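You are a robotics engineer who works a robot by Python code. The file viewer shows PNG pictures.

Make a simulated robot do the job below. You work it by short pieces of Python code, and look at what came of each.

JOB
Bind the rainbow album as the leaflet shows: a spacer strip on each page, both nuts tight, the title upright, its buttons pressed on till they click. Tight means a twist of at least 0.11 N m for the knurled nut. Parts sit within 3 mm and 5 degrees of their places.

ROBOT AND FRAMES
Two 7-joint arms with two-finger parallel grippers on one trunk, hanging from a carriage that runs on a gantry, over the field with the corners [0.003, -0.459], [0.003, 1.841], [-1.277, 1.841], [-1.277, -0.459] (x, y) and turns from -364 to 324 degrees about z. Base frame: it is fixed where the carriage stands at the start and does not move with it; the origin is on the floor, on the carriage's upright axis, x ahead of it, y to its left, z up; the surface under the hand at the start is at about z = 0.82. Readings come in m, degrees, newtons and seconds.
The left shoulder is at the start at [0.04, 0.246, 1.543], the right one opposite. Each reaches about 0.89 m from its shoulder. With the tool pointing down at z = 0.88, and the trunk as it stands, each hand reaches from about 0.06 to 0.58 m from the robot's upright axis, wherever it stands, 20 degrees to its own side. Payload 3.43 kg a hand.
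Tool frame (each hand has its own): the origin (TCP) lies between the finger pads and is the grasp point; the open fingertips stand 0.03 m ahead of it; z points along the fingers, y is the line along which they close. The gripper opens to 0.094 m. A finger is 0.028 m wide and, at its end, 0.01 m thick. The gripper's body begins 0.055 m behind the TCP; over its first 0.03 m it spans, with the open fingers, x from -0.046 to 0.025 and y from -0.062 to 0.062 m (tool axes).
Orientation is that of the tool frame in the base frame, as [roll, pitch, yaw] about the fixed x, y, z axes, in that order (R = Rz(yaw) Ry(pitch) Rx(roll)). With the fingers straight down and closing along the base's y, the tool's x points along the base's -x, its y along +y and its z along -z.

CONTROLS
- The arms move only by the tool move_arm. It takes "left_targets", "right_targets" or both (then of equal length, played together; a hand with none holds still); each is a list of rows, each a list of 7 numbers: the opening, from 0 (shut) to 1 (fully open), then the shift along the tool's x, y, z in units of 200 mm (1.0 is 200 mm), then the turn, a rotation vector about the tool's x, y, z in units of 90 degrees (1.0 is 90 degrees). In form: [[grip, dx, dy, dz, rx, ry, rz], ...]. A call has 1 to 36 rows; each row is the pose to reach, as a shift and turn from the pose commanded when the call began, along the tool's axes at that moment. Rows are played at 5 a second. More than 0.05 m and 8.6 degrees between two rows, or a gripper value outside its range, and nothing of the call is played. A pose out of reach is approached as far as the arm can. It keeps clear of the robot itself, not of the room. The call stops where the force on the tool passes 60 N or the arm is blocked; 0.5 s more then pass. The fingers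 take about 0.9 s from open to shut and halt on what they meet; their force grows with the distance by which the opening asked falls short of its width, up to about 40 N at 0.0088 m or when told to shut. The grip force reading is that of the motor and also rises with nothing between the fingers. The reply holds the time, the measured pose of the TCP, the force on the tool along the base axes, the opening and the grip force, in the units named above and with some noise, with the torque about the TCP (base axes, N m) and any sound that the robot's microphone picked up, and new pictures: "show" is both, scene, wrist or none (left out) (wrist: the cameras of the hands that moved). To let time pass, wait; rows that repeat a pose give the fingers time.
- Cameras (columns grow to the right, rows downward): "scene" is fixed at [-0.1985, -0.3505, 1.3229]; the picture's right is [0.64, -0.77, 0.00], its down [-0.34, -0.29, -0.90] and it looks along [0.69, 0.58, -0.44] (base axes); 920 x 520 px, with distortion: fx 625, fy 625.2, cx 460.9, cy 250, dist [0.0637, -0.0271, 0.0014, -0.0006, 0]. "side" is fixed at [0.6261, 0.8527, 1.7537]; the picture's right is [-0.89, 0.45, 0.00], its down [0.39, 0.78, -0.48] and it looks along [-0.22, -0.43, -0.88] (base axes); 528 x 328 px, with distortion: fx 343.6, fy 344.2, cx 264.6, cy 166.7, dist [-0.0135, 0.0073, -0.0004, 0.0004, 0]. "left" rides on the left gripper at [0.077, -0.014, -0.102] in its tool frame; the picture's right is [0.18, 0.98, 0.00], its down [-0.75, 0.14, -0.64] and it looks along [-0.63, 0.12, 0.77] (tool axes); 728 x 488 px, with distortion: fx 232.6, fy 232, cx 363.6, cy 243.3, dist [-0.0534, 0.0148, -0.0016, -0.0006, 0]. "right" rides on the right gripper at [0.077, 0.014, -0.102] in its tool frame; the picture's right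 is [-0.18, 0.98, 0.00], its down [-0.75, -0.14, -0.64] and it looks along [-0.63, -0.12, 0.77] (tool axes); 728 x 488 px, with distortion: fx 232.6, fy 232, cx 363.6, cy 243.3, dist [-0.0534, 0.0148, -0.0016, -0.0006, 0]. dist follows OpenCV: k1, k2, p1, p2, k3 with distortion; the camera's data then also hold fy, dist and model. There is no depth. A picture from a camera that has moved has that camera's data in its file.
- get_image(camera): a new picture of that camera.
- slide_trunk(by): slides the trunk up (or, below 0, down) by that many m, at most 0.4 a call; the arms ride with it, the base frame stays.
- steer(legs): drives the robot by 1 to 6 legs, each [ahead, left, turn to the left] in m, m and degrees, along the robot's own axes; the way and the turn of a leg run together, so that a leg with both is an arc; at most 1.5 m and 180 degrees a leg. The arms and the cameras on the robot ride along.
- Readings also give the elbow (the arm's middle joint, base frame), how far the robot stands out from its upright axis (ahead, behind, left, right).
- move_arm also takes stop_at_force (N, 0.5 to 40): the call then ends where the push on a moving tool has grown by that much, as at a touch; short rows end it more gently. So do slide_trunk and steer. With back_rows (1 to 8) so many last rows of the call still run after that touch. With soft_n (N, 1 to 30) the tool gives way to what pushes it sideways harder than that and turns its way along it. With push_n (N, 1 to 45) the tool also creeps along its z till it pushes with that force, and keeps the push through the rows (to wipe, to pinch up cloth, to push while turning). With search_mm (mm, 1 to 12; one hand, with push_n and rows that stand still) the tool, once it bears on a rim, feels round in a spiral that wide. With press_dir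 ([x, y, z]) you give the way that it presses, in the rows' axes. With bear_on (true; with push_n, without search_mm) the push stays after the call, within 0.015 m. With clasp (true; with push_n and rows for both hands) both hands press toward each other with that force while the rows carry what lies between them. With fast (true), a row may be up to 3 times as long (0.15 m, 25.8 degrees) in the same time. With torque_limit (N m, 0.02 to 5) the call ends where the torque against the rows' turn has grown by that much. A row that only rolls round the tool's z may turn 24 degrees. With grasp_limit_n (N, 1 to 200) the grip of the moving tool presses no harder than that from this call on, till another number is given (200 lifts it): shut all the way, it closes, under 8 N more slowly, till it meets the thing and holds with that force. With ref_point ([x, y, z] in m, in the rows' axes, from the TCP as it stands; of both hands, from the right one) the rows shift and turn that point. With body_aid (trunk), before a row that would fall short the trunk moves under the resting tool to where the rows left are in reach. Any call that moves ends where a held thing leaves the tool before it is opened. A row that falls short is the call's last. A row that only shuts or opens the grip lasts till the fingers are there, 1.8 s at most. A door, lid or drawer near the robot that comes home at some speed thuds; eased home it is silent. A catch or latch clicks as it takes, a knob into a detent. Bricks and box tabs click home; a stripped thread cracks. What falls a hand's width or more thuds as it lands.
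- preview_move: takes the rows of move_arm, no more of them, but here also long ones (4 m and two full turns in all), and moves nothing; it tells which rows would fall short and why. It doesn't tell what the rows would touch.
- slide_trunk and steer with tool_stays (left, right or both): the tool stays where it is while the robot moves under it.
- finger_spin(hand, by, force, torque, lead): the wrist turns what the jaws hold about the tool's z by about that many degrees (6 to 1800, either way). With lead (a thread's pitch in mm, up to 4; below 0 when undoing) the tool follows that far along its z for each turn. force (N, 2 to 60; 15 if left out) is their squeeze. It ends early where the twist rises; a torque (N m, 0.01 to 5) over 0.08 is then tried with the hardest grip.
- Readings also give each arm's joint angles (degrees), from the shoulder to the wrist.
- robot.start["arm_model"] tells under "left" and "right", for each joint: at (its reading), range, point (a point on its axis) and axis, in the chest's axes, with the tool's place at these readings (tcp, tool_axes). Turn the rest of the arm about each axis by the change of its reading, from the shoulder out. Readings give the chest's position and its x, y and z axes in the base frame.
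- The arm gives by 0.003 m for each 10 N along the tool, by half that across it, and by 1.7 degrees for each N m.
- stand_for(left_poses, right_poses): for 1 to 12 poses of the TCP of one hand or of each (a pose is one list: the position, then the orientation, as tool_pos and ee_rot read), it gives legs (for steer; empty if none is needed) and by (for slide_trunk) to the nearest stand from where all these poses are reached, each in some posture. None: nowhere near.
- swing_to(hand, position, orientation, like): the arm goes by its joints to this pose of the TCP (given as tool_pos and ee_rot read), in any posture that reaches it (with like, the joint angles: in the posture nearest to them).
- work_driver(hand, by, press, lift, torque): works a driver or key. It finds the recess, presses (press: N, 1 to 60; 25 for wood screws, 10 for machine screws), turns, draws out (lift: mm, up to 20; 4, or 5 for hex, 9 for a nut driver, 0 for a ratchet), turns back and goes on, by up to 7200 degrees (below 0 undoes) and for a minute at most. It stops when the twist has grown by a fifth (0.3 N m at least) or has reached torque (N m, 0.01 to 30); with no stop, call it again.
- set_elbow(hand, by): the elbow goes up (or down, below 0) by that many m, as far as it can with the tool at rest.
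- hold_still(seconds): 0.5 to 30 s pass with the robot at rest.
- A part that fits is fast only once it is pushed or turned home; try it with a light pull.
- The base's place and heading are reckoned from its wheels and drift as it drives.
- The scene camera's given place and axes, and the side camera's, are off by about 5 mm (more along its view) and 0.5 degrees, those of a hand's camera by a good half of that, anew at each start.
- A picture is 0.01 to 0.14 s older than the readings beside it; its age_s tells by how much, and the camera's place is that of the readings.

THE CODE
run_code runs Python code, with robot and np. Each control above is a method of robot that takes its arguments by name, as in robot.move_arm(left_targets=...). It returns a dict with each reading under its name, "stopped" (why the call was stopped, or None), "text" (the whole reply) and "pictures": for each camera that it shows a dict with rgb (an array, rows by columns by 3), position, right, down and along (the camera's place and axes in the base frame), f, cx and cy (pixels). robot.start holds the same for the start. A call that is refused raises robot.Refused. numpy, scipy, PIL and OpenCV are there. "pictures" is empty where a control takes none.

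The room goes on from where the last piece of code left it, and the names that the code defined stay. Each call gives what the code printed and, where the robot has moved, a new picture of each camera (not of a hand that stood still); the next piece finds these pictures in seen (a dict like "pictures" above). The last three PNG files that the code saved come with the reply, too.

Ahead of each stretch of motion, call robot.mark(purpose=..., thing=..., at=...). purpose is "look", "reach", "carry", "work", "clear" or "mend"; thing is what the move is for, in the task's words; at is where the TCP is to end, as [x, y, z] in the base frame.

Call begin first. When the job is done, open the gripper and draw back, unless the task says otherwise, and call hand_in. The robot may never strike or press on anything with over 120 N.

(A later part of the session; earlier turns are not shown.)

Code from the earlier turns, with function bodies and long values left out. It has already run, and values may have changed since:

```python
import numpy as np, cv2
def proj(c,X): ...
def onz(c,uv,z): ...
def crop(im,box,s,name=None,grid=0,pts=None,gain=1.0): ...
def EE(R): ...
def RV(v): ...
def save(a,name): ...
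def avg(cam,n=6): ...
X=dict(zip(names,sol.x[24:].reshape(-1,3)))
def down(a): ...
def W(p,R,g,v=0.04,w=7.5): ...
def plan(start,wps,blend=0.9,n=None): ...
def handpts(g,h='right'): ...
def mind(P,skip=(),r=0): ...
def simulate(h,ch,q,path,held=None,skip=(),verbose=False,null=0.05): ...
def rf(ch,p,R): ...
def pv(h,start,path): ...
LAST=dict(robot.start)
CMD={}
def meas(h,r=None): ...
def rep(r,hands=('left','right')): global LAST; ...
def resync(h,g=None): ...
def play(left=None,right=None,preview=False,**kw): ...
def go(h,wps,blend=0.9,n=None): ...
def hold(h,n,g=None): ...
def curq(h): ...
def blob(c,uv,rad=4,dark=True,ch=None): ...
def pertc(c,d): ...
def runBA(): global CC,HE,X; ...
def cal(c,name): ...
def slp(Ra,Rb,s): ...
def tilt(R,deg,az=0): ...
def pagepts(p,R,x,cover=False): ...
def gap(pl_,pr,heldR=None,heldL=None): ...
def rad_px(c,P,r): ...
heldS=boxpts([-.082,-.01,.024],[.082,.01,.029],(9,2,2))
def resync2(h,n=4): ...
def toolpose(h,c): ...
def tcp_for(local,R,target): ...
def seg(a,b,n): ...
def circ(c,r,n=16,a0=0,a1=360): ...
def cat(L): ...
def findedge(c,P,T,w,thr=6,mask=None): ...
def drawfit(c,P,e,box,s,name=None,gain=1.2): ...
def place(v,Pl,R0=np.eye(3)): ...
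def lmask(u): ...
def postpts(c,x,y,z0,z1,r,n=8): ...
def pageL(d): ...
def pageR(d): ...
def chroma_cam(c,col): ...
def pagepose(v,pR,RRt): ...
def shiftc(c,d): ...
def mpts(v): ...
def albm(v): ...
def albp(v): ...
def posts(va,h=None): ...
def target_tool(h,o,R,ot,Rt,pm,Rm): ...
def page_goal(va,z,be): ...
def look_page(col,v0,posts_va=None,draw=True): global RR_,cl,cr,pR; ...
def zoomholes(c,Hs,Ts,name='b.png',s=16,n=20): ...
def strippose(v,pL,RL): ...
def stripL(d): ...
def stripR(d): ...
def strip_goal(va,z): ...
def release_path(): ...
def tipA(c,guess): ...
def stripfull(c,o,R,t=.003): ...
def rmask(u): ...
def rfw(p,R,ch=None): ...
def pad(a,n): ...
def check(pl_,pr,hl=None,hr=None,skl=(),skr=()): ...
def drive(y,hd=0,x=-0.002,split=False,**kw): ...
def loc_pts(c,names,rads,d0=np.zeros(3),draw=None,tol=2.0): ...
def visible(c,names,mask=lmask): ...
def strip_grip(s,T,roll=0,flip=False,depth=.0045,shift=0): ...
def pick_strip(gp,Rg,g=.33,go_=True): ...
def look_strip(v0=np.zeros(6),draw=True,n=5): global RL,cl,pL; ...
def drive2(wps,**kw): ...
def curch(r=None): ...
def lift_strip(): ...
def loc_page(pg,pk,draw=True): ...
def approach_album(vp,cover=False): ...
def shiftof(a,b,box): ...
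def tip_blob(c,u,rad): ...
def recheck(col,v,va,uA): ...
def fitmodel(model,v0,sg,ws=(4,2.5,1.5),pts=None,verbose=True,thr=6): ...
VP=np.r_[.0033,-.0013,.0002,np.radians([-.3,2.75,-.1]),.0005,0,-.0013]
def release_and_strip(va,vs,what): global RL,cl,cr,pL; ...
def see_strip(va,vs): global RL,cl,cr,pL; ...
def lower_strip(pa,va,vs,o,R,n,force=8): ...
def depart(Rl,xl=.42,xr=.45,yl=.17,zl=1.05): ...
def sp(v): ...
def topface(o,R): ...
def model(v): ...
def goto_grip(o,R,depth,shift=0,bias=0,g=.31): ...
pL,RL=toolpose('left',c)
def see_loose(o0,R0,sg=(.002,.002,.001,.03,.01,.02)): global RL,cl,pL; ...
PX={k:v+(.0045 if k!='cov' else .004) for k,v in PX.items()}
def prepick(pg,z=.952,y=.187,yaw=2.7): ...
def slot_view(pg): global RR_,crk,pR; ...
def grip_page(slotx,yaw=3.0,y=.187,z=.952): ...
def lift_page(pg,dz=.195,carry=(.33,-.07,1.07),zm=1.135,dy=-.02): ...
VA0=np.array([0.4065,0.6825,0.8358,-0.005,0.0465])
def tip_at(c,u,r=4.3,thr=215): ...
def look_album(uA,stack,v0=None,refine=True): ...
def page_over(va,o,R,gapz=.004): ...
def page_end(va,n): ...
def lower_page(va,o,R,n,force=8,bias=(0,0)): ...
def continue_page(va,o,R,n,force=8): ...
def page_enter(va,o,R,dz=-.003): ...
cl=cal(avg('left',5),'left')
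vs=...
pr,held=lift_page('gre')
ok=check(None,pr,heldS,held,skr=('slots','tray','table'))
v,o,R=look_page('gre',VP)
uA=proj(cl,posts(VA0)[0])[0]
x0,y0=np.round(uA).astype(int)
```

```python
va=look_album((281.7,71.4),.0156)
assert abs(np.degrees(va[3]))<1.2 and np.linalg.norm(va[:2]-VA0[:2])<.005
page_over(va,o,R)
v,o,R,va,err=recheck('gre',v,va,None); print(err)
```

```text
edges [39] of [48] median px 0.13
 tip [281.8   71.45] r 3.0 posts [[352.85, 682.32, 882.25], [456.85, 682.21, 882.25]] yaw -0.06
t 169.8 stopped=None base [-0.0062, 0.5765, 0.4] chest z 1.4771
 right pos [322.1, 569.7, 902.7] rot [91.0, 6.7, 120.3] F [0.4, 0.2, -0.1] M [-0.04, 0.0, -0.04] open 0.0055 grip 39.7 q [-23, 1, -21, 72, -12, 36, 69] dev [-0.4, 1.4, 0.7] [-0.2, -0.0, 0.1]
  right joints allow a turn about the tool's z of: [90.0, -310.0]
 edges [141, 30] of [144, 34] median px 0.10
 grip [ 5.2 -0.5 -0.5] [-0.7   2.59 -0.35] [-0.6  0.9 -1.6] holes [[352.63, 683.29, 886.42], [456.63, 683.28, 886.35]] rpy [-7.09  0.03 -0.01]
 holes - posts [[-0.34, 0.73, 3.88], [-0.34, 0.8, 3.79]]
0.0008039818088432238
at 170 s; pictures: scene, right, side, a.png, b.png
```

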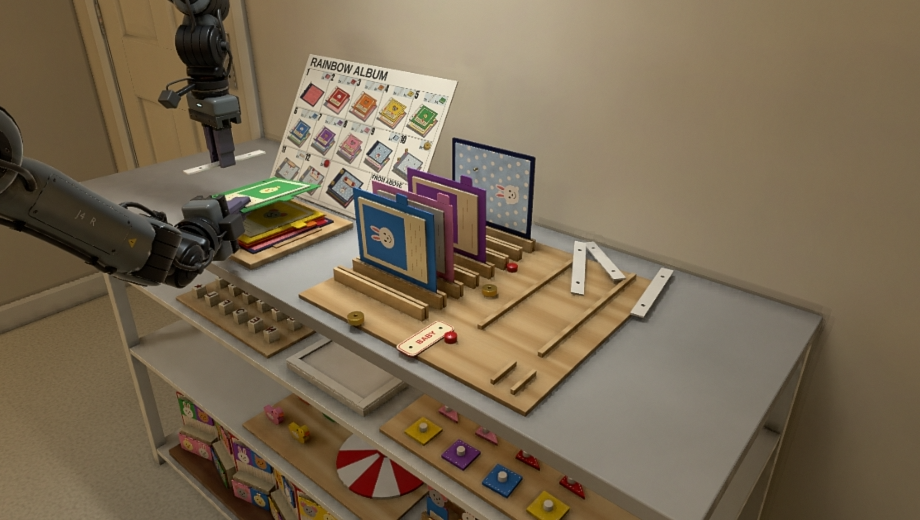

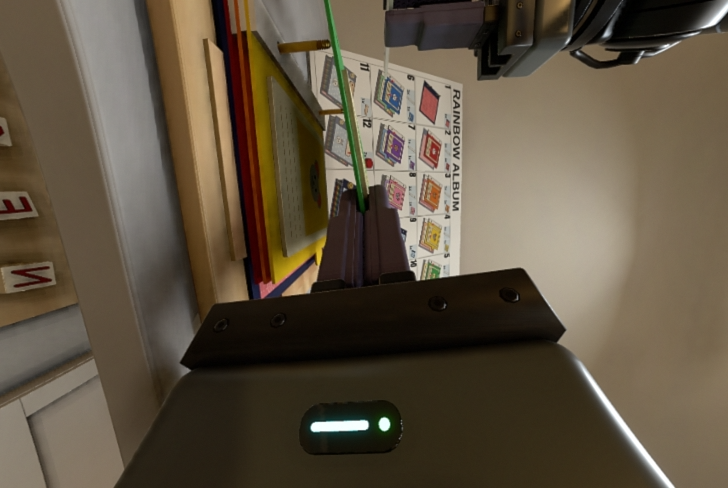

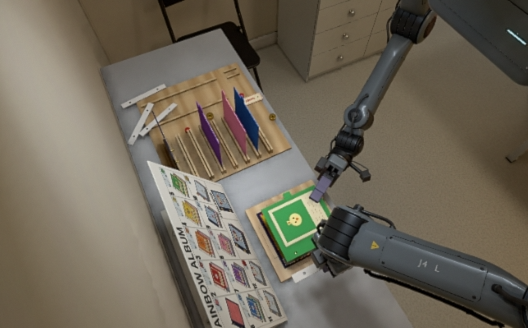

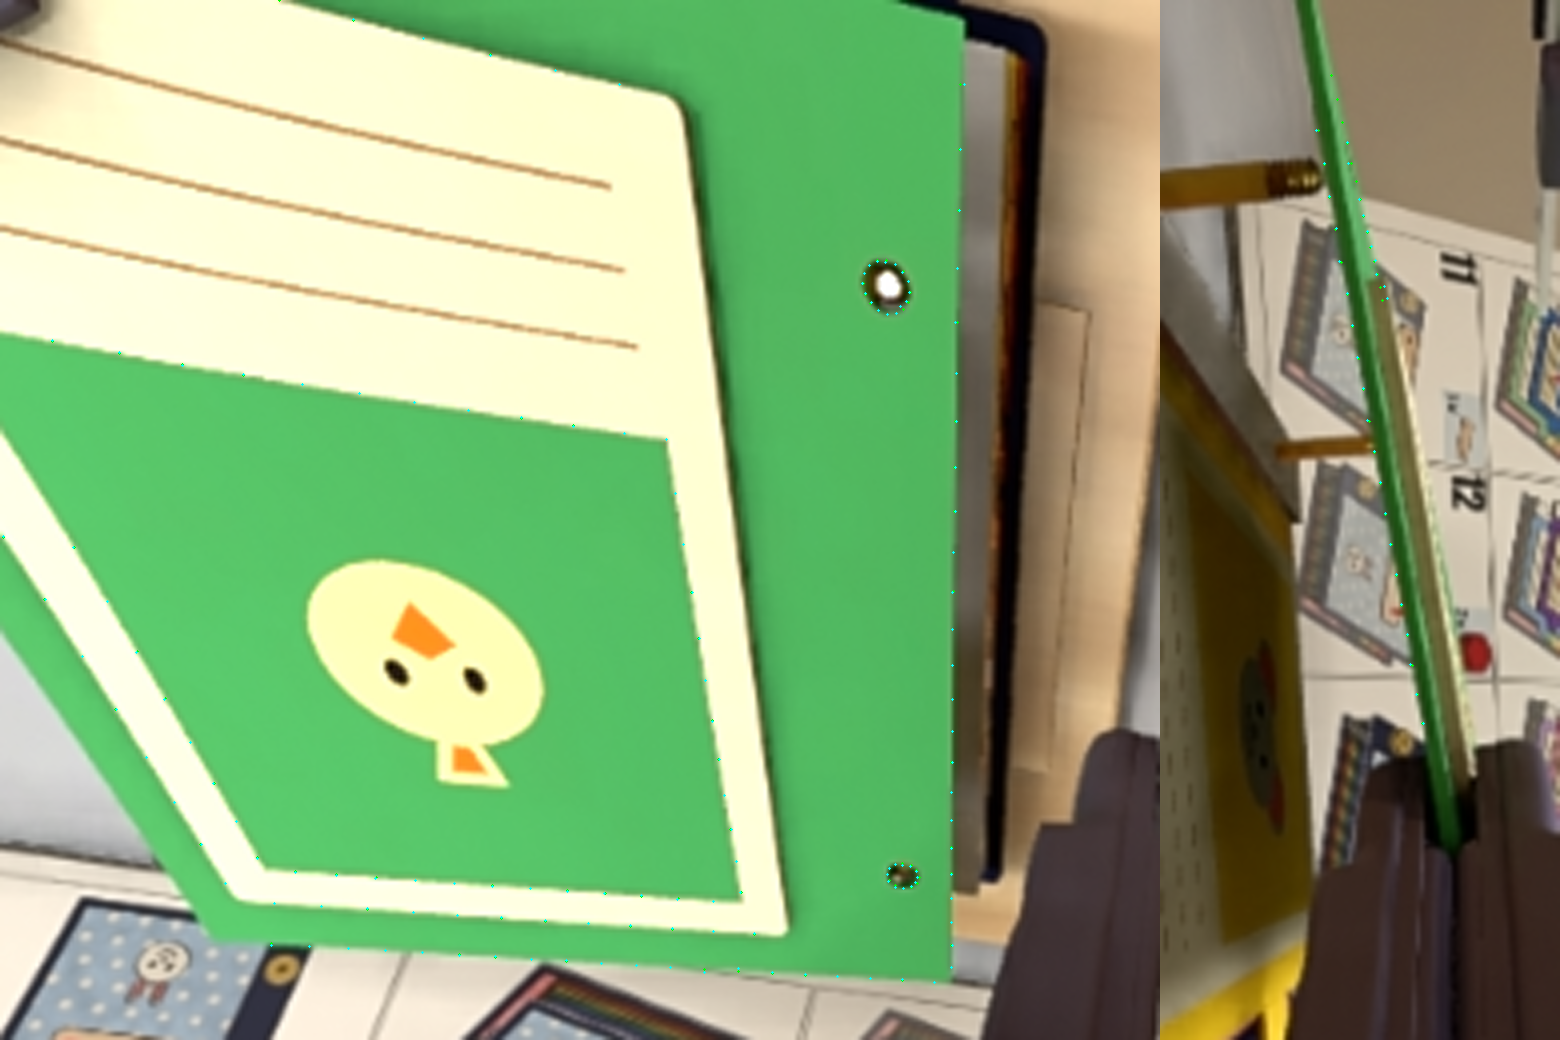

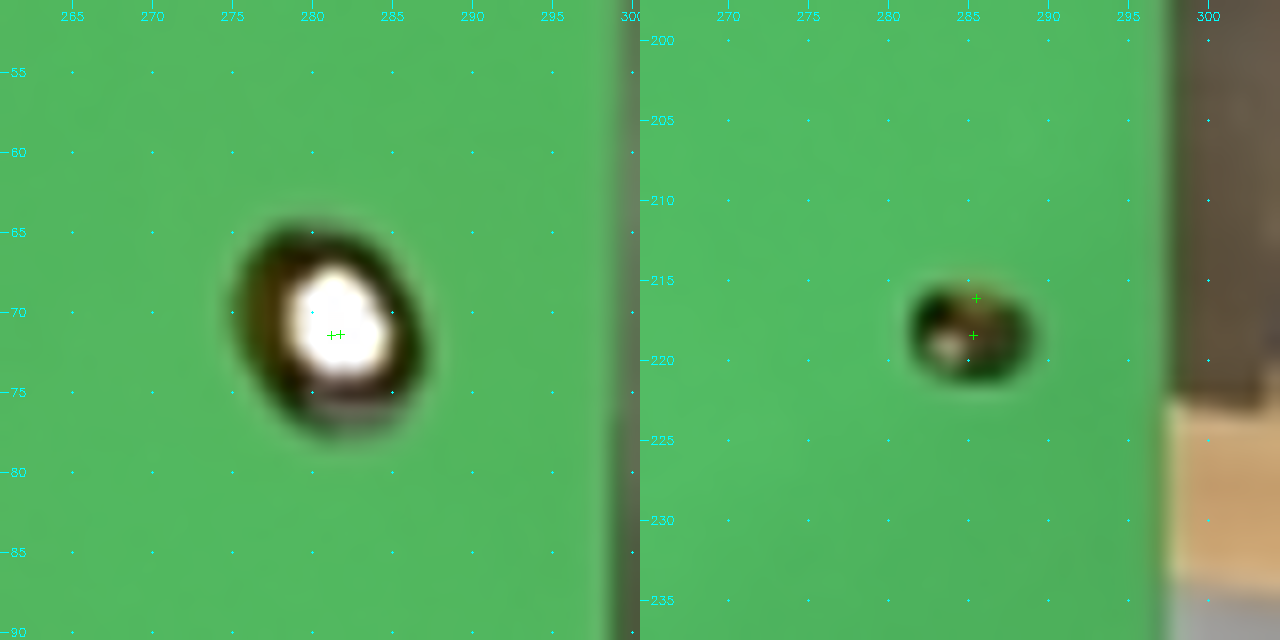

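```python
def page_down(col,n):
    global v,o,R,va
    r=page_enter(va,o,R)
    if r['stopped']: resync('right')
    v,o,R,va,err=recheck(col,v,va,None)
    if r['stopped'] or err>.0013: return None
    r=continue_page(va,o,R,n)
    if r['stopped']: resync('right'); v,o,R,va,err=recheck(col,v,va,None); return None
    return r
r=page_down('gre',3)
if r is not None:
    r=release_and_strip(va,vs,'green page'); pa,o,R=see_strip(va,vs)
```

```text
t 171.1 stopped=None base [-0.0062, 0.5765, 0.4] chest z 1.4771
 right pos [322.5, 568.7, 895.0] rot [90.9, 6.5, 120.2] F [-0.6, -0.3, -0.4] M [-0.02, 0.05, -0.03] open 0.0055 grip 40.3 q [-22, 1, -21, 70, -12, 38, 69] dev [-0.2, 1.1, 0.1] [-0.0, 0.0, 0.1]
  right joints allow a turn about the tool's z of: [90.0, -310.0]
 edges [142, 30] of [144, 34] median px 0.17
 grip [ 4.8 -0.2 -0.4] [-0.49  2.62 -0.35] [-0.8  1.1 -1.6] holes [[353.53, 683.61, 881.27], [457.53, 683.47, 881.12]] rpy [-6.63  0.08 -0.08]
 holes - posts [[0.56, 1.16, -1.28], [0.56, 1.13, -1.43]]
7 [0.3222 0.5672 0.8762] 9.099224227247374
t 172.9 stopped=None base [-0.0062, 0.5765, 0.4] chest z 1.4771
 right pos [322.5, 569.1, 876.0] rot [91.8, 8.7, 120.1] F [0.6, 0.1, -0.6] M [0.01, 0.03, -0.01] open 0.0055 grip 39.7 q [-19, 0, -22, 65, -11, 40, 67] dev [0.3, 1.9, -0.2] [0.1, -0.3, -0.2]
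  right joints allow a turn about the tool's z of: [100.0, -320.0]
88 every row is in reach
t 176.4 stopped=None base [-0.0062, 0.5765, 0.4] chest z 1.4771
 left pos [396.9, 684.0, 915.4] rot [-179.0, -0.2, -180.0] F [0.2, 0.2, -1.1] M [-0.04, -0.03, -0.02] open 0.0188 grip 19.1 q [60, 22, -102, 83, -62, -24, 147] dev [1.3, 1.0, 0.7] [-0.1, -0.1, 0.0]
 right pos [267.2, 560.4, 873.2] rot [91.9, 8.7, 120.1] F [0.0, -1.4, -0.2] M [0.03, -0.02, 0.0] open 0.0155 grip 0.0 q [-26, 2, -22, 68, -11, 43, 65] dev [0.0, 1.2, -1.0] [0.0, -0.2, -0.2]
  left joints allow a turn about the tool's z of: [340.0, -220.0]
  right joints allow a turn about the tool's z of: [110.0, -310.0]
 tip [377.6 130.7] post A [352.52 682.67 882.56] expected [352.96 682.45 882.56] holes [[351.87, 683.11, 890.39], [455.87, 682.64, 890.04]] yaw -0.26 vs -0.06
at 176 s; pictures: scene, right, left, side, a.png, b.png
```

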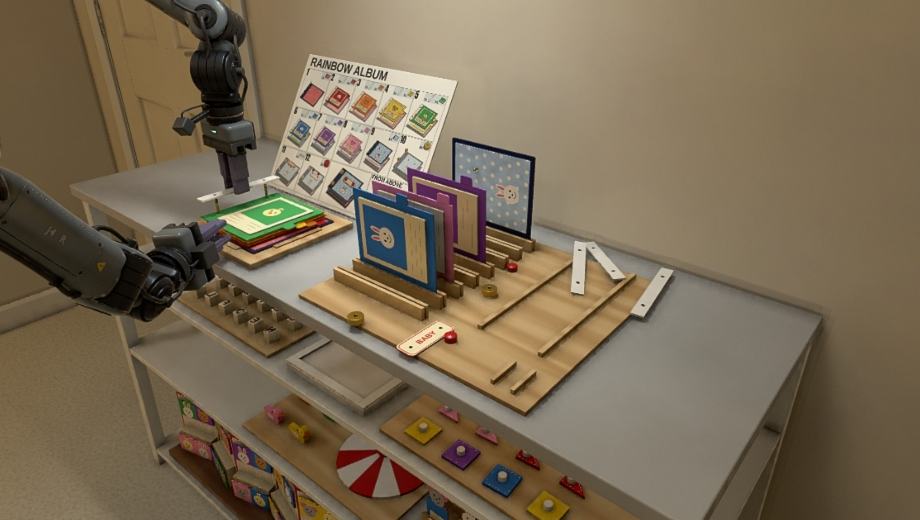

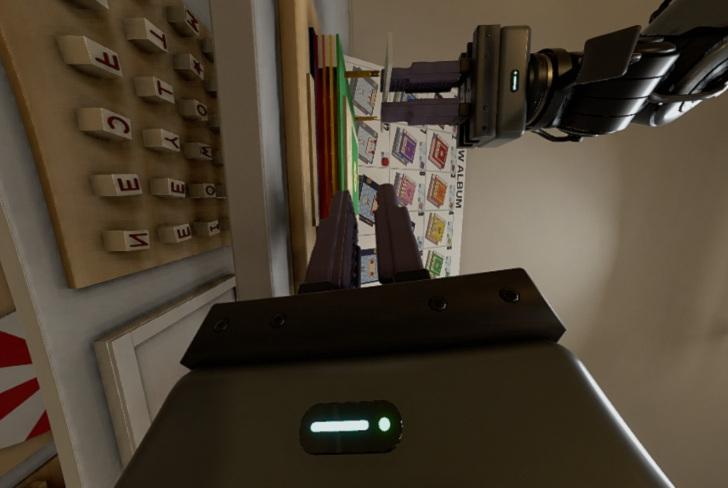

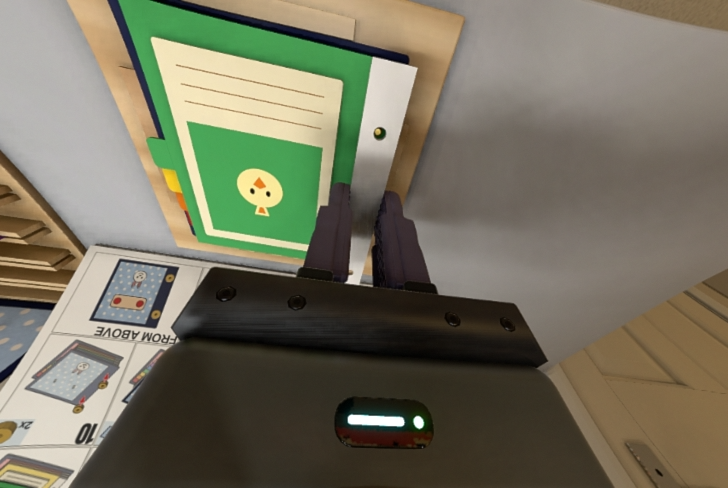

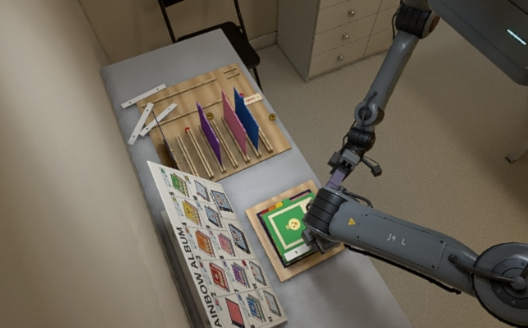

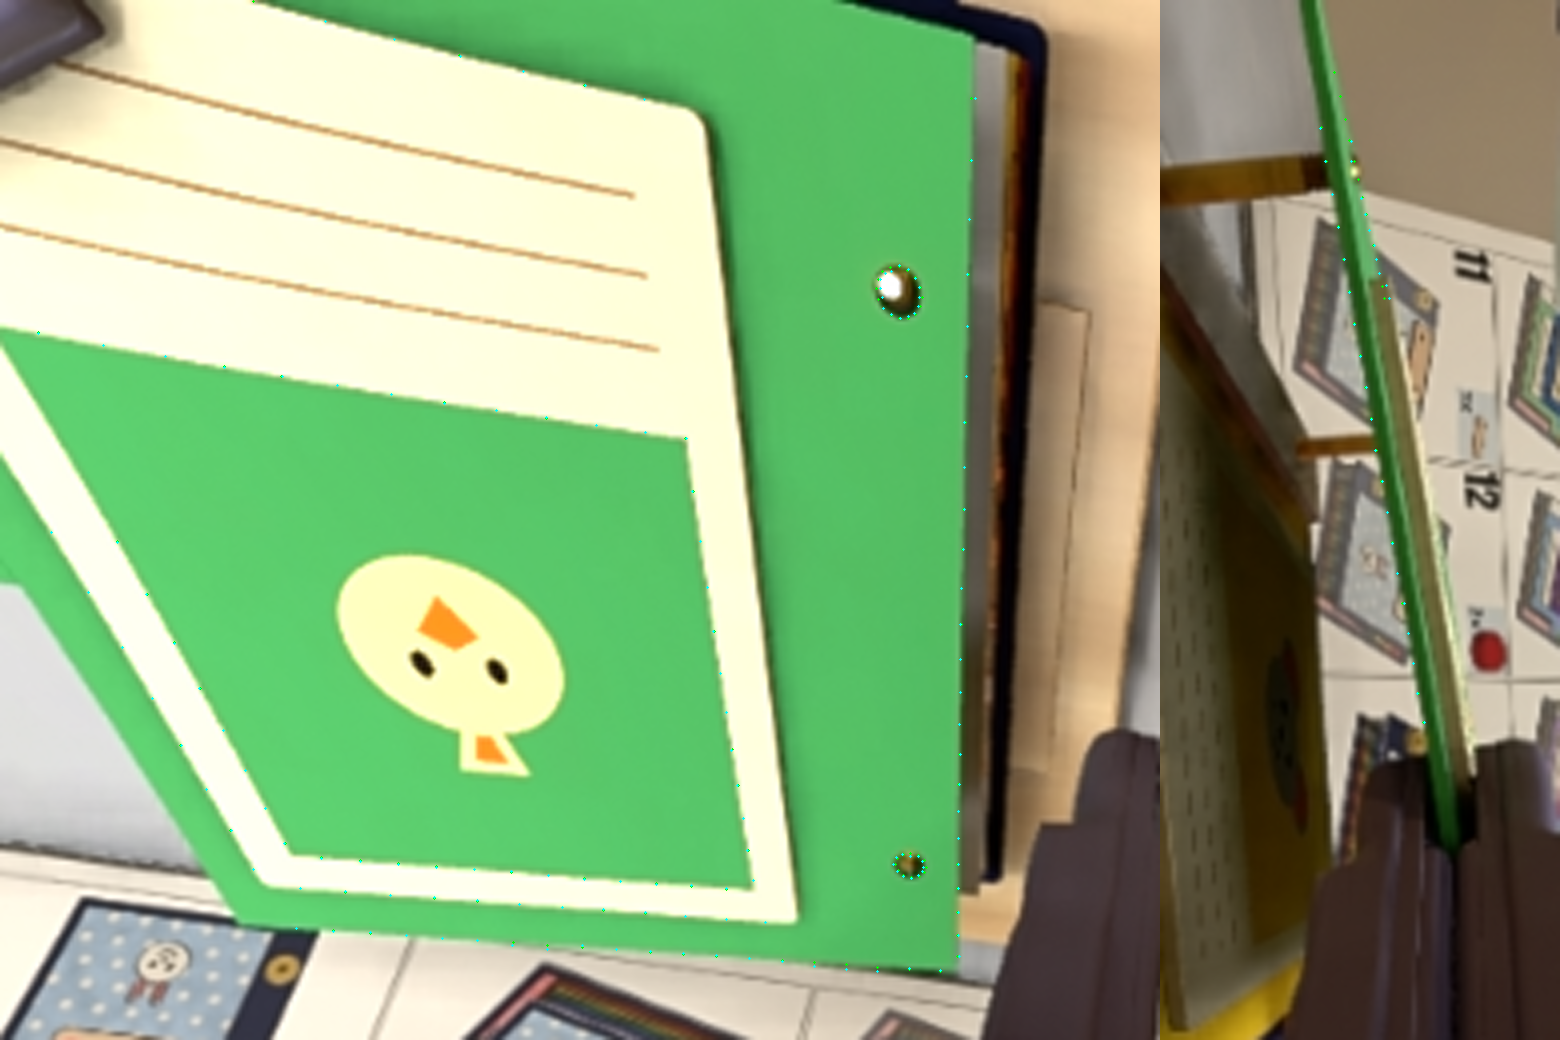

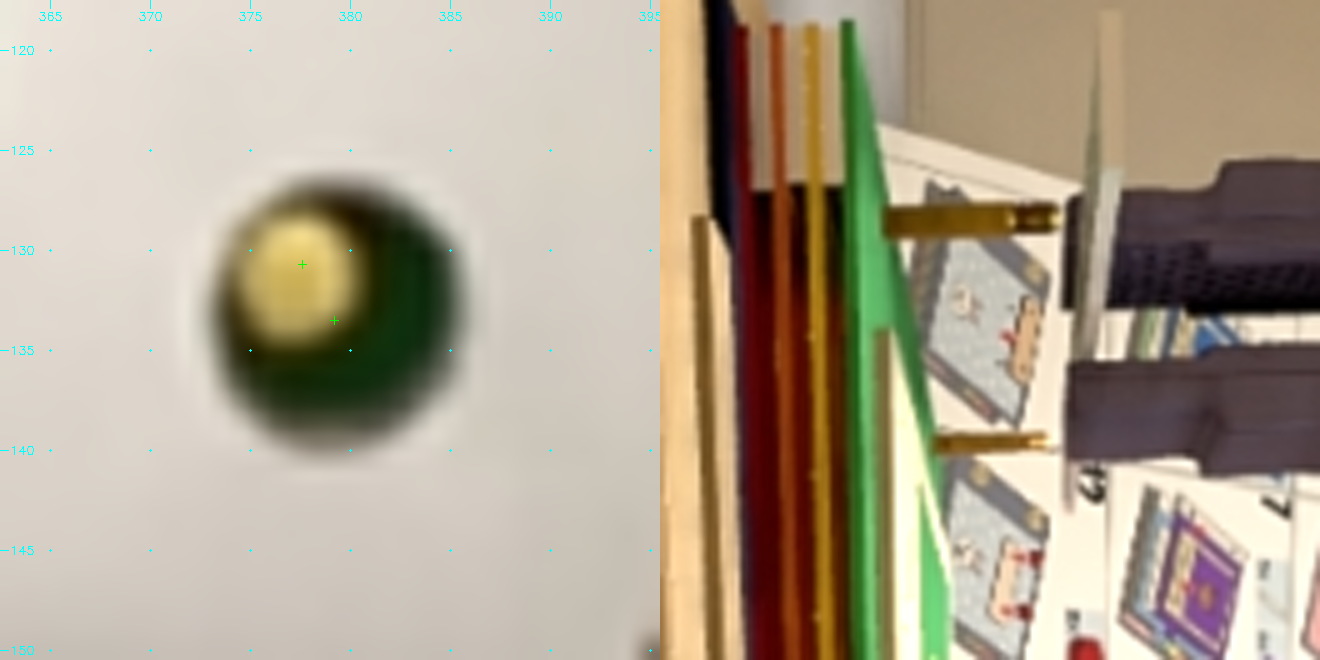

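```python
def strip_enter(pa,o,R,force=5):
    tipz=va[2]+va[4]; Rt=RV([0,0,np.degrees(va[3])]); ot=pa+Rt@[.052,0,0]
    wps=[W(*target_tool('left',o,R,np.r_[ot[:2],z],Rt,pL,RL),0,v=vv,w=1.5) for z,vv in ((tipz+.0045,.002),(tipz-.0005,.003))]
    r=play(left=go('left',wps,blend=.3),stop_at_force=force)
    if r['stopped']: resync('left')
    return r
def strip_continue(pa,o,R,n,force=6):
    tipz=va[2]+va[4]; Rt=RV([0,0,np.degrees(va[3])]); ot=pa+Rt@[.052,0,0]
    zend=va[2]+n*.0052+.002+.0018+(.0045-vs[2])
    L=[(o[2]-.0006,.001),(tipz-.009,.003),(zend,.006)] if zend<tipz-.011 else [(o[2]-.0006,.001),(zend,.003)]
    wps=[W(*target_tool('left',o,R,np.r_[ot[:2],z],Rt,pL,RL),0,v=vv,w=1.5) for z,vv in L]
    r=play(left=go('left',wps,blend=.3),stop_at_force=force)
    if r['stopped']: resync('left')
    return r
pa=onz(cl,np.array([377.3,131.4]),va[2]+va[4])[0]; print(pa)
r=strip_enter(pa,o,R)
pa,o,R=see_strip(va,vs)
```

```text
[0.3529 0.6826 0.8826]
t 177.7 stopped=None base [-0.0062, 0.5765, 0.4] chest z 1.4766
 left pos [396.7, 683.5, 905.6] rot [-179.0, -0.3, -180.0] F [-0.3, 0.1, -0.1] M [0.02, 0.01, 0.02] open 0.0188 grip 18.6 q [60, 22, -104, 81, -60, -23, 146] dev [0.1, 1.0, -1.0] [-0.3, 0.1, -0.2]
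  left joints allow a turn about the tool's z of: [340.0, -210.0]
 tip [377.7 134. ] post A [352.71 682.34 882.56] expected [352.96 682.45 882.56] holes [[352.29, 683.06, 882.67], [456.29, 682.39, 882.24]] yaw -0.37 vs -0.06
at 178 s; pictures: scene, left, side, b.png
```

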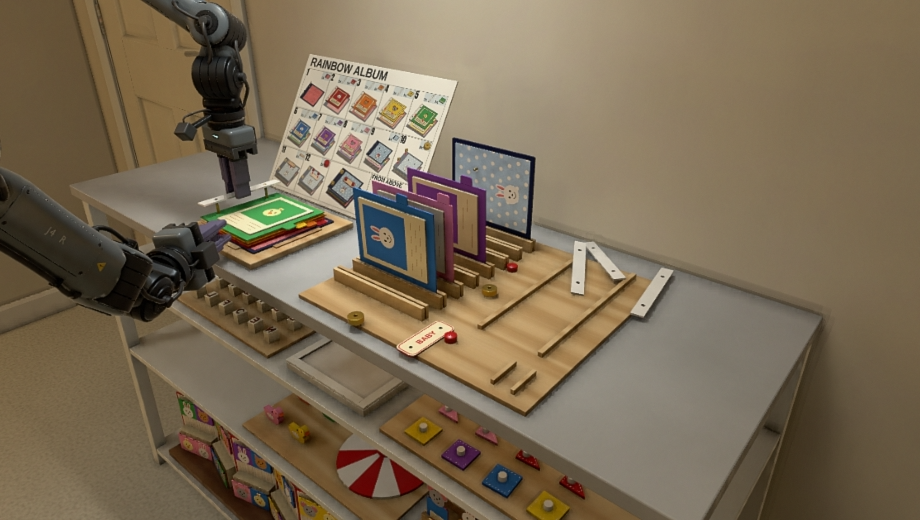

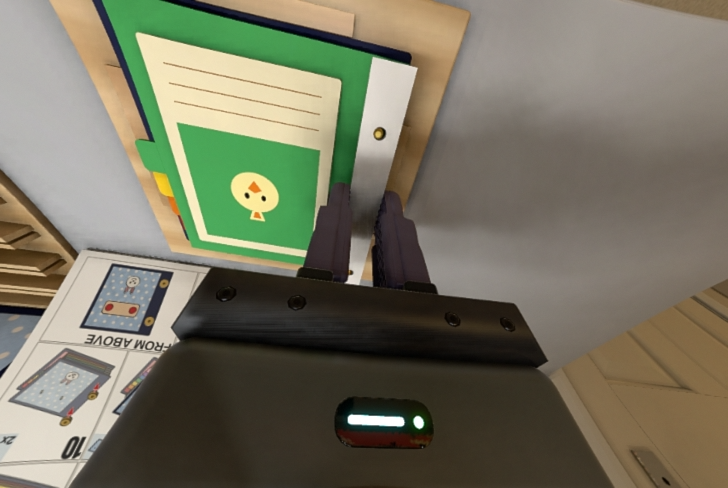

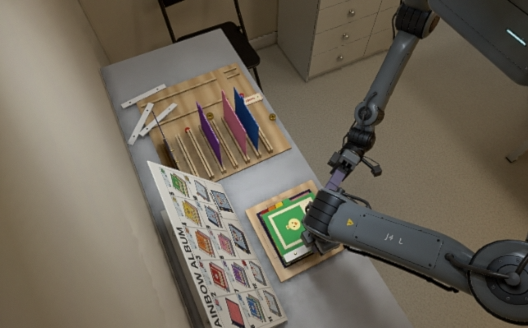

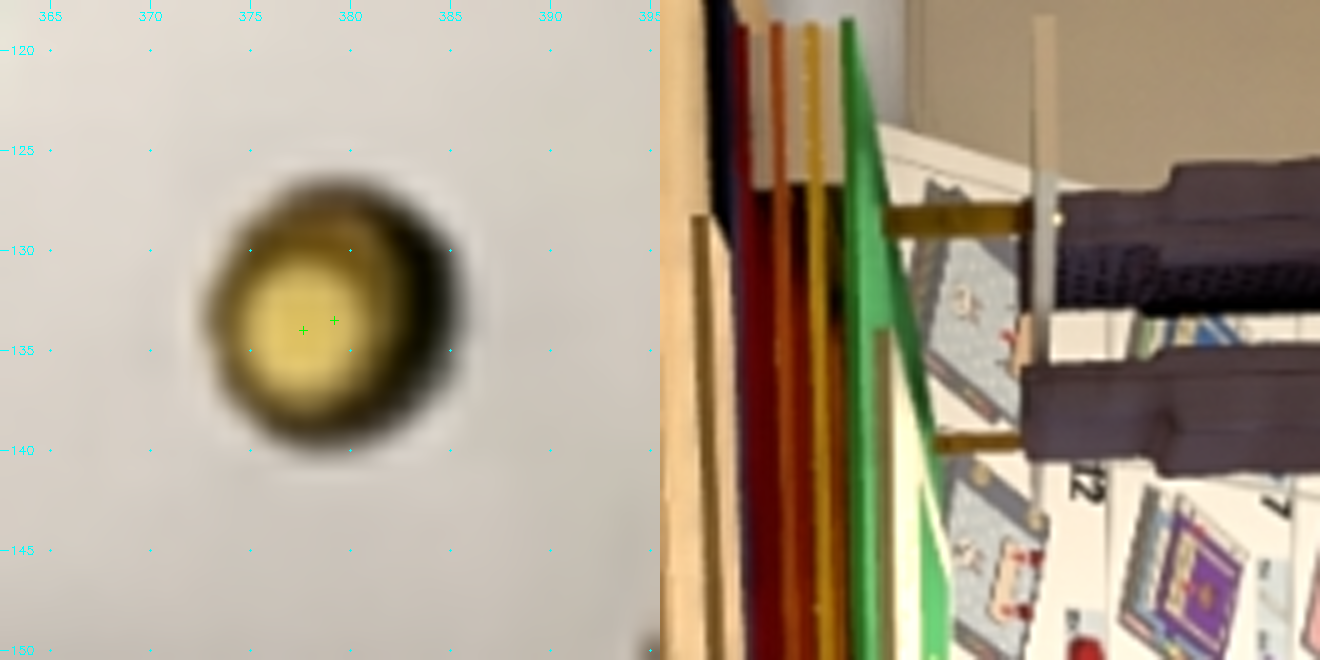

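```python
r=strip_continue(pa,o,R,3)
```

```text
t 179.5 stopped=None base [-0.0062, 0.5765, 0.4] chest z 1.4766
 left pos [397.1, 684.0, 886.8] rot [-179.4, 0.1, -179.5] F [0.3, -0.1, -0.1] M [-0.01, -0.02, -0.02] open 0.0188 grip 19.0 q [58, 20, -105, 78, -57, -23, 144] dev [0.2, 2.0, 1.0] [-0.1, -0.0, 0.0]
  left joints allow a turn about the tool's z of: [340.0, -200.0]
at 179 s; pictures: scene, left, side
```

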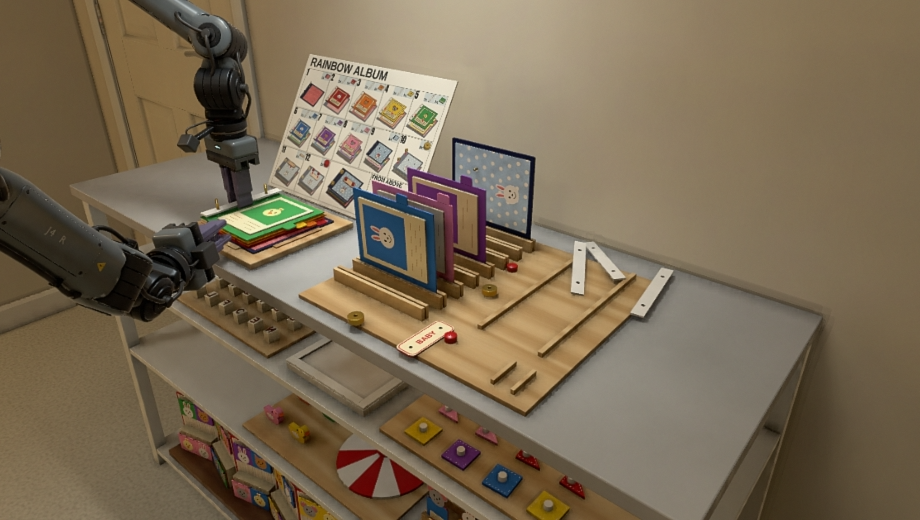

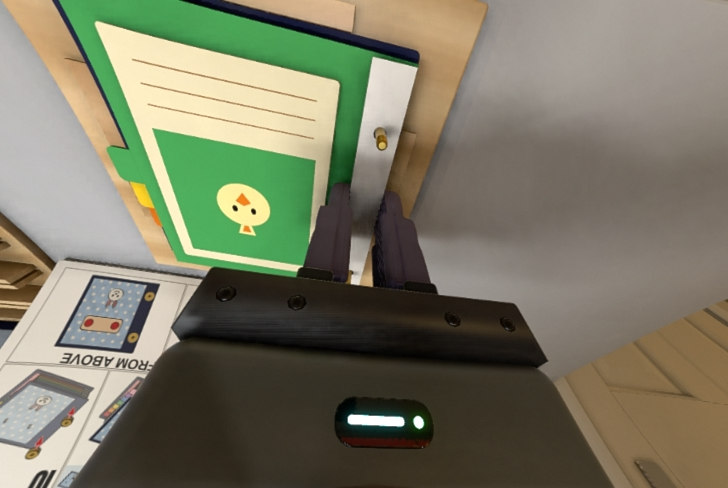

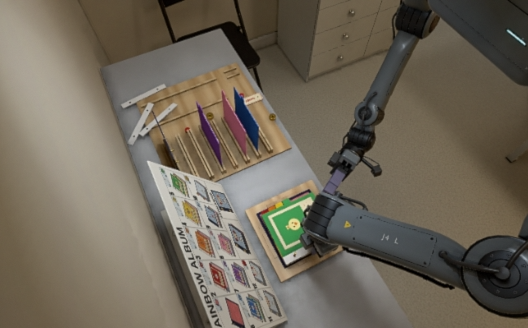

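```python
Tm=lambda P:np.atleast_2d(P)+[.0035,.001,0]
qL=np.radians([83,29,-113,101,-63,-17,80]); qR=np.radians([6,55,-26,103,-42,11,34])
for s,roll in (('s5',7),('s6',2),('s7',0)):
    gp,Rg=strip_grip(s,Tm,roll,False,depth=.0043); az=EE(Rg)[2]; print(s,np.round(gp,3),np.round(EE(Rg),1))
    for hd in (-15,-25,-35):
        for dy in (-.24,-.19,-.12,-.05):
            y0=gp[1]+dy; ch=(np.array([-.002,y0,1.477]),RV([0,0,hd]))
            p0,R0=rfw([.45,.17,1.04],tilt(down(100),6),ch)
            path=plan(W(p0,R0,.33),[W(gp-Rg[:,2]*.12,Rg,.33),W(gp,Rg,.33)])
            q,w,Ps=simulate('left',ch,qL,path,None,skip=('tray','table'),null=.07)
            prf=ch[1].T@(gp-ch[0])
            print(' ',hd,'y0 %.2f'%y0,'rf',np.round(prf[:2],2),{k:w[k][:2] for k in w},np.round(np.degrees(q)).astype(int).tolist())
```

```text
s5 [0.634 0.073 0.862] [-173.    -3.8   28.4]
  -15 y0 -0.17 rf [0.55 0.4 ] {'err': (0, ''), 'lim': (8, ''), 'arm': (86, 'cov'), 'body': (56, 'cov'), 'fin': (61, 'slots')} [60, 13, -139, 17, -42, 29, -14]
  -15 y0 -0.12 rf [0.57 0.35] {'err': (-5, ''), 'lim': (0, ''), 'arm': (87, 'cov'), 'body': (56, 'cov'), 'fin': (61, 'slots')} [60, 7, -147, 16, -39, 33, -4]
  -15 y0 -0.05 rf [0.58 0.28] {'err': (-115, ''), 'lim': (0, ''), 'arm': (101, 'cov'), 'body': (56, 'cov'), 'fin': (61, 'slots')} [61, 0, -147, 13, -31, 43, 14]
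  -15 y0 0.02 rf [0.6  0.21] {'err': (-238, ''), 'lim': (0, ''), 'arm': (109, 'wall'), 'body': (56, 'cov'), 'fin': (61, 'slots')} [62, -6, -147, 11, -14, 53, 39]
  -25 y0 -0.17 rf [0.47 0.49] {'err': (0, ''), 'lim': (23, ''), 'arm': (86, 'cov'), 'body': (56, 'cov'), 'fin': (61, 'slots')} [61, 37, -116, 42, -48, 6, -21]
  -25 y0 -0.12 rf [0.5  0.44] {'err': (0, ''), 'lim': (23, ''), 'arm': (86, 'cov'), 'body': (56, 'cov'), 'fin': (61, 'slots')} [62, 31, -117, 41, -49, 7, -17]
  -25 y0 -0.05 rf [0.53 0.38] {'err': (0, ''), 'lim': (23, ''), 'arm': (86, 'cov'), 'body': (56, 'cov'), 'fin': (61, 'slots')} [62, 21, -120, 33, -51, 9, -13]
  -25 y0 0.02 rf [0.56 0.31] {'err': (0, ''), 'lim': (9, ''), 'arm': (86, 'cov'), 'body': (56, 'cov'), 'fin': (61, 'slots')} [61, 6, -138, 18, -47, 27, 0]
  -35 y0 -0.17 rf [0.38 0.56] {'err': (0, ''), 'lim': (23, ''), 'arm': (86, 'cov'), 'body': (56, 'cov'), 'fin': (61, 'slots')} [57, 54, -112, 56, -44, 2, -16]
  -35 y0 -0.12 rf [0.41 0.52] {'err': (0, ''), 'lim': (23, ''), 'arm': (86, 'cov'), 'body': (56, 'cov'), 'fin': (61, 'slots')} [59, 49, -113, 56, -46, 1, -12]
  -35 y0 -0.05 rf [0.45 0.46] {'err': (0, ''), 'lim': (23, ''), 'arm': (86, 'cov'), 'body': (56, 'cov'), 'fin': (61, 'slots')} [61, 40, -115, 52, -49, 1, -7]
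  -35 y0 0.02 rf [0.49 0.41] {'err': (0, ''), 'lim': (23, ''), 'arm': (86, 'cov'), 'body': (56, 'cov'), 'fin': (61, 'slots')} [63, 30, -117, 45, -51, 5, -3]
s6 [0.695 0.064 0.856] [-178.     4.9   46. ]
  -15 y0 -0.18 rf [0.61 0.41] {'err': (-142, ''), 'lim': (0, ''), 'arm': (30, 'wall'), 'body': (12, 'wall'), 'fin': (65, 'wall')} [56, 12, -147, 2, -3, 58, 40]
  -15 y0 -0.13 rf [0.62 0.36] {'err': (-155, ''), 'lim': (0, ''), 'arm': (29, 'wall'), 'body': (13, 'wall'), 'fin': (65, 'wall')} [57, 9, -147, 2, -3, 58, 44]
  -15 y0 -0.06 rf [0.64 0.3 ] {'err': (-175, ''), 'lim': (0, ''), 'arm': (31, 'wall'), 'body': (13, 'wall'), 'fin': (65, 'wall')} [58, 3, -147, 2, -3, 59, 50]
  -15 y0 0.01 rf [0.66 0.23] {'err': (-193, ''), 'lim': (0, ''), 'arm': (44, 'wall'), 'body': (13, 'wall'), 'fin': (65, 'wall')} [66, 3, -147, 19, -2, 50, 56]
  -25 y0 -0.18 rf [0.53 0.51] {'err': (-78, ''), 'lim': (0, ''), 'arm': (30, 'wall'), 'body': (12, 'wall'), 'fin': (65, 'wall')} [51, 22, -147, 2, -4, 57, 36]
  -25 y0 -0.13 rf [0.55 0.47] {'err': (-93, ''), 'lim': (0, ''), 'arm': (30, 'wall'), 'body': (13, 'wall'), 'fin': (65, 'wall')} [53, 18, -147, 2, -6, 57, 39]
  -25 y0 -0.06 rf [0.58 0.4 ] {'err': (-116, ''), 'lim': (0, ''), 'arm': (31, 'wall'), 'body': (13, 'wall'), 'fin': (65, 'wall')} [62, 18, -147, 19, -5, 49, 46]
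  -25 y0 0.01 rf [0.61 0.34] {'err': (-144, ''), 'lim': (0, ''), 'arm': (32, 'wall'), 'body': (13, 'wall'), 'fin': (65, 'wall')} [56, 7, -147, 2, -5, 57, 53]
  -35 y0 -0.18 rf [0.43 0.6 ] {'err': (0, ''), 'lim': (14, ''), 'arm': (30, 'wall'), 'body': (12, 'wall'), 'fin': (64, 'wall')} [52, 36, -132, 16, -28, 44, 8]
  -35 y0 -0.13 rf [0.46 0.56] {'err': (0, ''), 'lim': (15, ''), 'arm': (30, 'wall'), 'body': (13, 'wall'), 'fin': (64, 'wall')} [54, 33, -130, 17, -32, 41, 7]
  -35 y0 -0.06 rf [0.5 0.5] {'err': (0, ''), 'lim': (10, ''), 'arm': (30, 'wall'), 'body': (12, 'wall'), 'fin': (64, 'wall')} [57, 26, -137, 16, -30, 42, 17]
  -35 y0 0.01 rf [0.54 0.44] {'err': (-37, ''), 'lim': (0, ''), 'arm': (30, 'wall'), 'body': (12, 'wall'), 'fin': (65, 'wall')} [56, 18, -147, 10, -16, 50, 39]
s7 [ 0.646 -0.046  0.856] [180.    0.    7.6]
  -15 y0 -0.29 rf [0.56 0.4 ] {'err': (-12, ''), 'lim': (0, ''), 'arm': (99, 'wall'), 'body': (49, 'wall'), 'fin': (136, 'wall')} [58, 14, -147, 13, -26, 41, -24]
  -15 y0 -0.24 rf [0.58 0.35] {'err': (-35, ''), 'lim': (0, ''), 'arm': (99, 'wall'), 'body': (49, 'wall'), 'fin': (136, 'wall')} [58, 9, -147, 12, -25, 42, -18]
  -15 y0 -0.17 rf [0.6  0.28] {'err': (-115, ''), 'lim': (0, ''), 'arm': (99, 'wall'), 'body': (49, 'wall'), 'fin': (136, 'wall')} [59, 3, -147, 11, -17, 46, -1]
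  -15 y0 -0.10 rf [0.61 0.22] {'err': (-164, ''), 'lim': (0, ''), 'arm': (99, 'wall'), 'body': (49, 'wall'), 'fin': (136, 'wall')} [63, 1, -147, 18, -11, 45, 12]
  -25 y0 -0.29 rf [0.49 0.49] {'err': (0, ''), 'lim': (24, ''), 'arm': (99, 'wall'), 'body': (49, 'wall'), 'fin': (136, 'wall')} [58, 37, -114, 36, -42, 15, -45]
  -25 y0 -0.24 rf [0.51 0.45] {'err': (0, ''), 'lim': (23, ''), 'arm': (99, 'wall'), 'body': (49, 'wall'), 'fin': (136, 'wall')} [60, 32, -115, 36, -44, 14, -42]
  -25 y0 -0.17 rf [0.54 0.38] {'err': (0, ''), 'lim': (23, ''), 'arm': (99, 'wall'), 'body': (49, 'wall'), 'fin': (136, 'wall')} [60, 23, -117, 30, -45, 15, -37]
  -25 y0 -0.10 rf [0.57 0.32] {'err': (0, ''), 'lim': (14, ''), 'arm': (99, 'wall'), 'body': (49, 'wall'), 'fin': (136, 'wall')} [60, 10, -133, 17, -41, 28, -24]
  -35 y0 -0.29 rf [0.39 0.57] {'err': (0, ''), 'lim': (23, ''), 'arm': (99, 'wall'), 'body': (49, 'wall'), 'fin': (136, 'wall')} [54, 54, -110, 52, -37, 10, -41]
  -35 y0 -0.24 rf [0.42 0.53] {'err': (0, ''), 'lim': (24, ''), 'arm': (99, 'wall'), 'body': (49, 'wall'), 'fin': (136, 'wall')} [56, 50, -111, 53, -39, 8, -37]
  -35 y0 -0.17 rf [0.46 0.47] {'err': (0, ''), 'lim': (24, ''), 'arm': (99, 'wall'), 'body': (49, 'wall'), 'fin': (136, 'wall')} [59, 43, -113, 51, -41, 7, -32]
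  -35 y0 -0.10 rf [0.5  0.41] {'err': (0, ''), 'lim': (24, ''), 'arm': (99, 'wall'), 'body': (49, 'wall'), 'fin': (136, 'wall')} [61, 34, -114, 44, -44, 9, -28]
at 179 s; pictures: none, as the robot has not moved
```

```python
pl_,pr=depart(Rl=tilt(down(54),10,54),xl=.49,xr=.37,yl=.37,zl=1.065)
ok=check(pl_,pr,skl=('album','board'),skr=('album','board')); print(ok,len(pl_),len(pr))
def drive_check(wps,gl,gr,hl=None,hr=None,ends=None):
    """least clearance of the two hands along a drive (straight-line stand-in for the arcs)"""
    o,Rc=curch(); h0=LAST['robot x, y, heading'][2]; st=np.array([o[0],o[1],h0]); worst={}
    ends=ends or {h:(CMD[h]['p'],CMD[h]['R']) for h in CMD}
    for wp in wps:
        for s in np.linspace(0,1,25):
            x,y,hd=st+(np.array(wp)-st)*s; dR=RV([0,0,hd-h0])
            for h,g,hd_ in (('left',gl,hl),('right',gr,hr)):
                p,R=ends[h]; P=np.vstack(list(handpts(g,h))+([hd_] if hd_ is not None else []))@R.T+p
                P=(P-[o[0],o[1],0])@dR.T+[x,y,0]; m=mind(P)
                if h not in worst or m[0]<worst[h][0]: worst[h]=m
        st=np.array(wp,float)
    return worst
WPS=[(-.022,.10,0),(-.002,-.08,-25)]
print(drive_check(WPS,.34,.25,ends={'left':pl_[-1][:2],'right':pr[-1][:2]}))
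```

```text
left     22 err 0@0 lim 17@4 arm 176leaf@0 body 120table@0 fin 36table@0 [90, 52, -118, 95, -63, -12, 7] [0.26 1.08 1.46]
right    16 err 0@0 lim 26@10 arm 123table@0 body 39table@0 fin 43table@0 [-12, 65, -22, 116, -29, 11, 36] [0.03 0.03 1.32]
gap 98 every row is in reach
True 22 16
{'left': (43, 'pur'), 'right': (58, 'blu')}
at 179 s; pictures: scene, side
```

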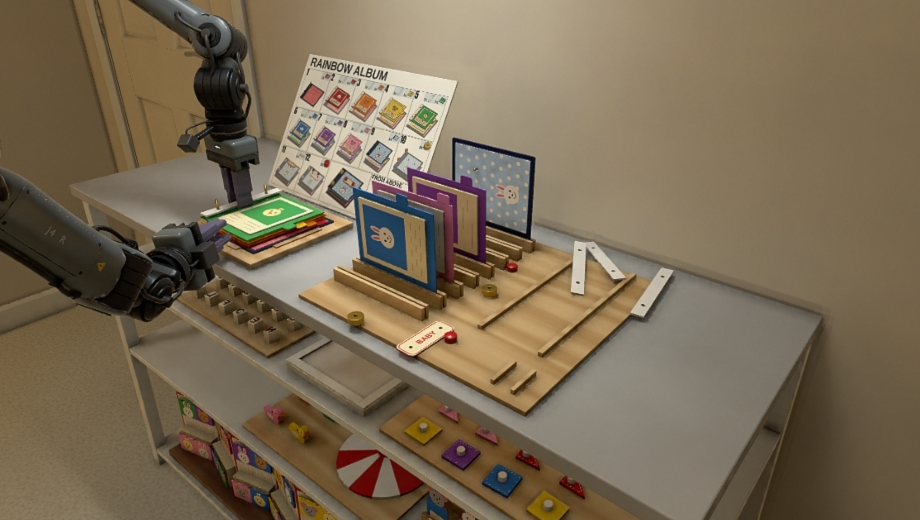

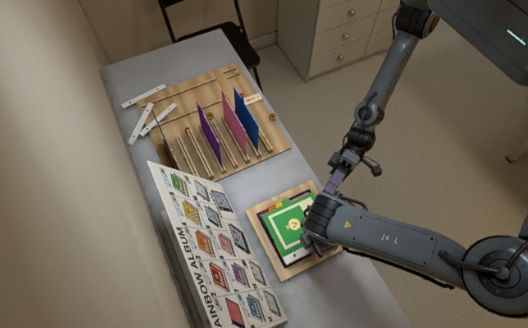

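```python
pl_,pr=depart(Rl=tilt(down(54),10,54),xl=.49,xr=.42,yl=.37,zl=1.065)
ok=check(pl_,pr,skl=('album','board'),skr=('album','board'))
if ok:
    robot.mark(purpose='clear',thing='spacer strip on the green page',at=pl_[-1][0].tolist())
    r=play(left=pl_,right=pr); print(LAST['stands out'],LAST['right_elbow'] if 'right_elbow' in LAST else '')
    save(np.hstack([crop(robot.get_image(camera='scene')['pictures']['scene']['rgb'],(180,150,360,280),5)]),'b.png')
    if r['stopped'] is None and LAST['stands out'][3]<.66:
        robot.mark(purpose='reach',thing='spacer strip for the blue page',at=[.634,.073,.862])
        drive2(WPS)
        cl=cal(avg('left',5),'left')
        names=visible(cl,['s5a','s5b','s6a','s6b','s7a','s7b']); print(names)
        T,_=loc_pts(cl,names,[.00325]*len(names))
        save(crop(cl['rgb'],(200,0,560,300),3,pts=proj(cl,T([X[k] for k in names]))),'a.png')
```

```text
left     22 err 0@0 lim 17@4 arm 176leaf@0 body 120table@0 fin 36table@0 [90, 52, -118, 95, -63, -12, 7] [0.26 1.08 1.46]
right    16 err 0@0 lim 28@0 arm 123table@0 body 39table@0 fin 43table@0 [0, 60, -26, 109, -36, 11, 36] [0.07 0.05 1.3 ]
gap 98 every row is in reach
t 184.4 stopped=None base [-0.0062, 0.5765, 0.4] chest z 1.4757
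 left pos [480.9, 956.5, 1064.1] rot [179.9, -9.7, 54.5] F [-0.1, 0.2, 0.2] M [0.01, 0.02, -0.01] open 0.0372 grip 0.0 q [93, 51, -123, 95, -61, -10, 8] dev [0.1, 2.1, -0.9] [-0.3, 0.1, 0.0]
 right pos [414.2, 365.5, 1075.1] rot [179.9, 60.1, -114.9] F [0.1, -0.1, -0.1] M [0.01, -0.01, 0.02] open 0.0232 grip 0.0 q [-2, 58, -23, 109, -38, 10, 35] dev [-1.2, 1.7, 0.1] [0.1, 0.0, -0.3]
  left joints allow a turn about the tool's z of: [180.0, -170.0]
  right joints allow a turn about the tool's z of: [150.0, -210.0]
[0.539, 0.094, 0.574, 0.611] [0.0605, 0.053, 1.2877]
t 188.8 stopped=None base [-0.0039, -0.074, -25.8] chest z 1.4771
 left pos [601.8, 52.7, 1063.5] rot [179.9, -9.9, 28.5] F [-0.6, 0.9, -0.4] M [0.0, -0.02, 0.01] open 0.0323 grip 0.0 q [93, 51, -123, 95, -61, -10, 8] dev [0.0, 0.0, 0.4] [0.0, 0.0, 0.0]
 right pos [281.0, -449.5, 1074.5] rot [179.9, 60.1, -140.8] F [0.7, -0.3, -0.3] M [-0.02, 0.02, -0.01] open 0.0232 grip 0.0 q [-2, 58, -23, 109, -38, 10, 35] dev [0.0, 0.0, 0.4] [0.0, 0.0, 0.0]
['s5a', 's5b', 's6a', 's6b', 's7a']
 loc [1.4 5.4] yaw 0.29 {'s5a': [-0.2, 0.2], 's5b': [0.1, 0.1], 's6a': [0.0, -0.7], 's6b': [0.3, -0.2], 's7a': [-0.1, 0.9]}
at 189 s; pictures: scene, right, left, side, b.png, a.png
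```

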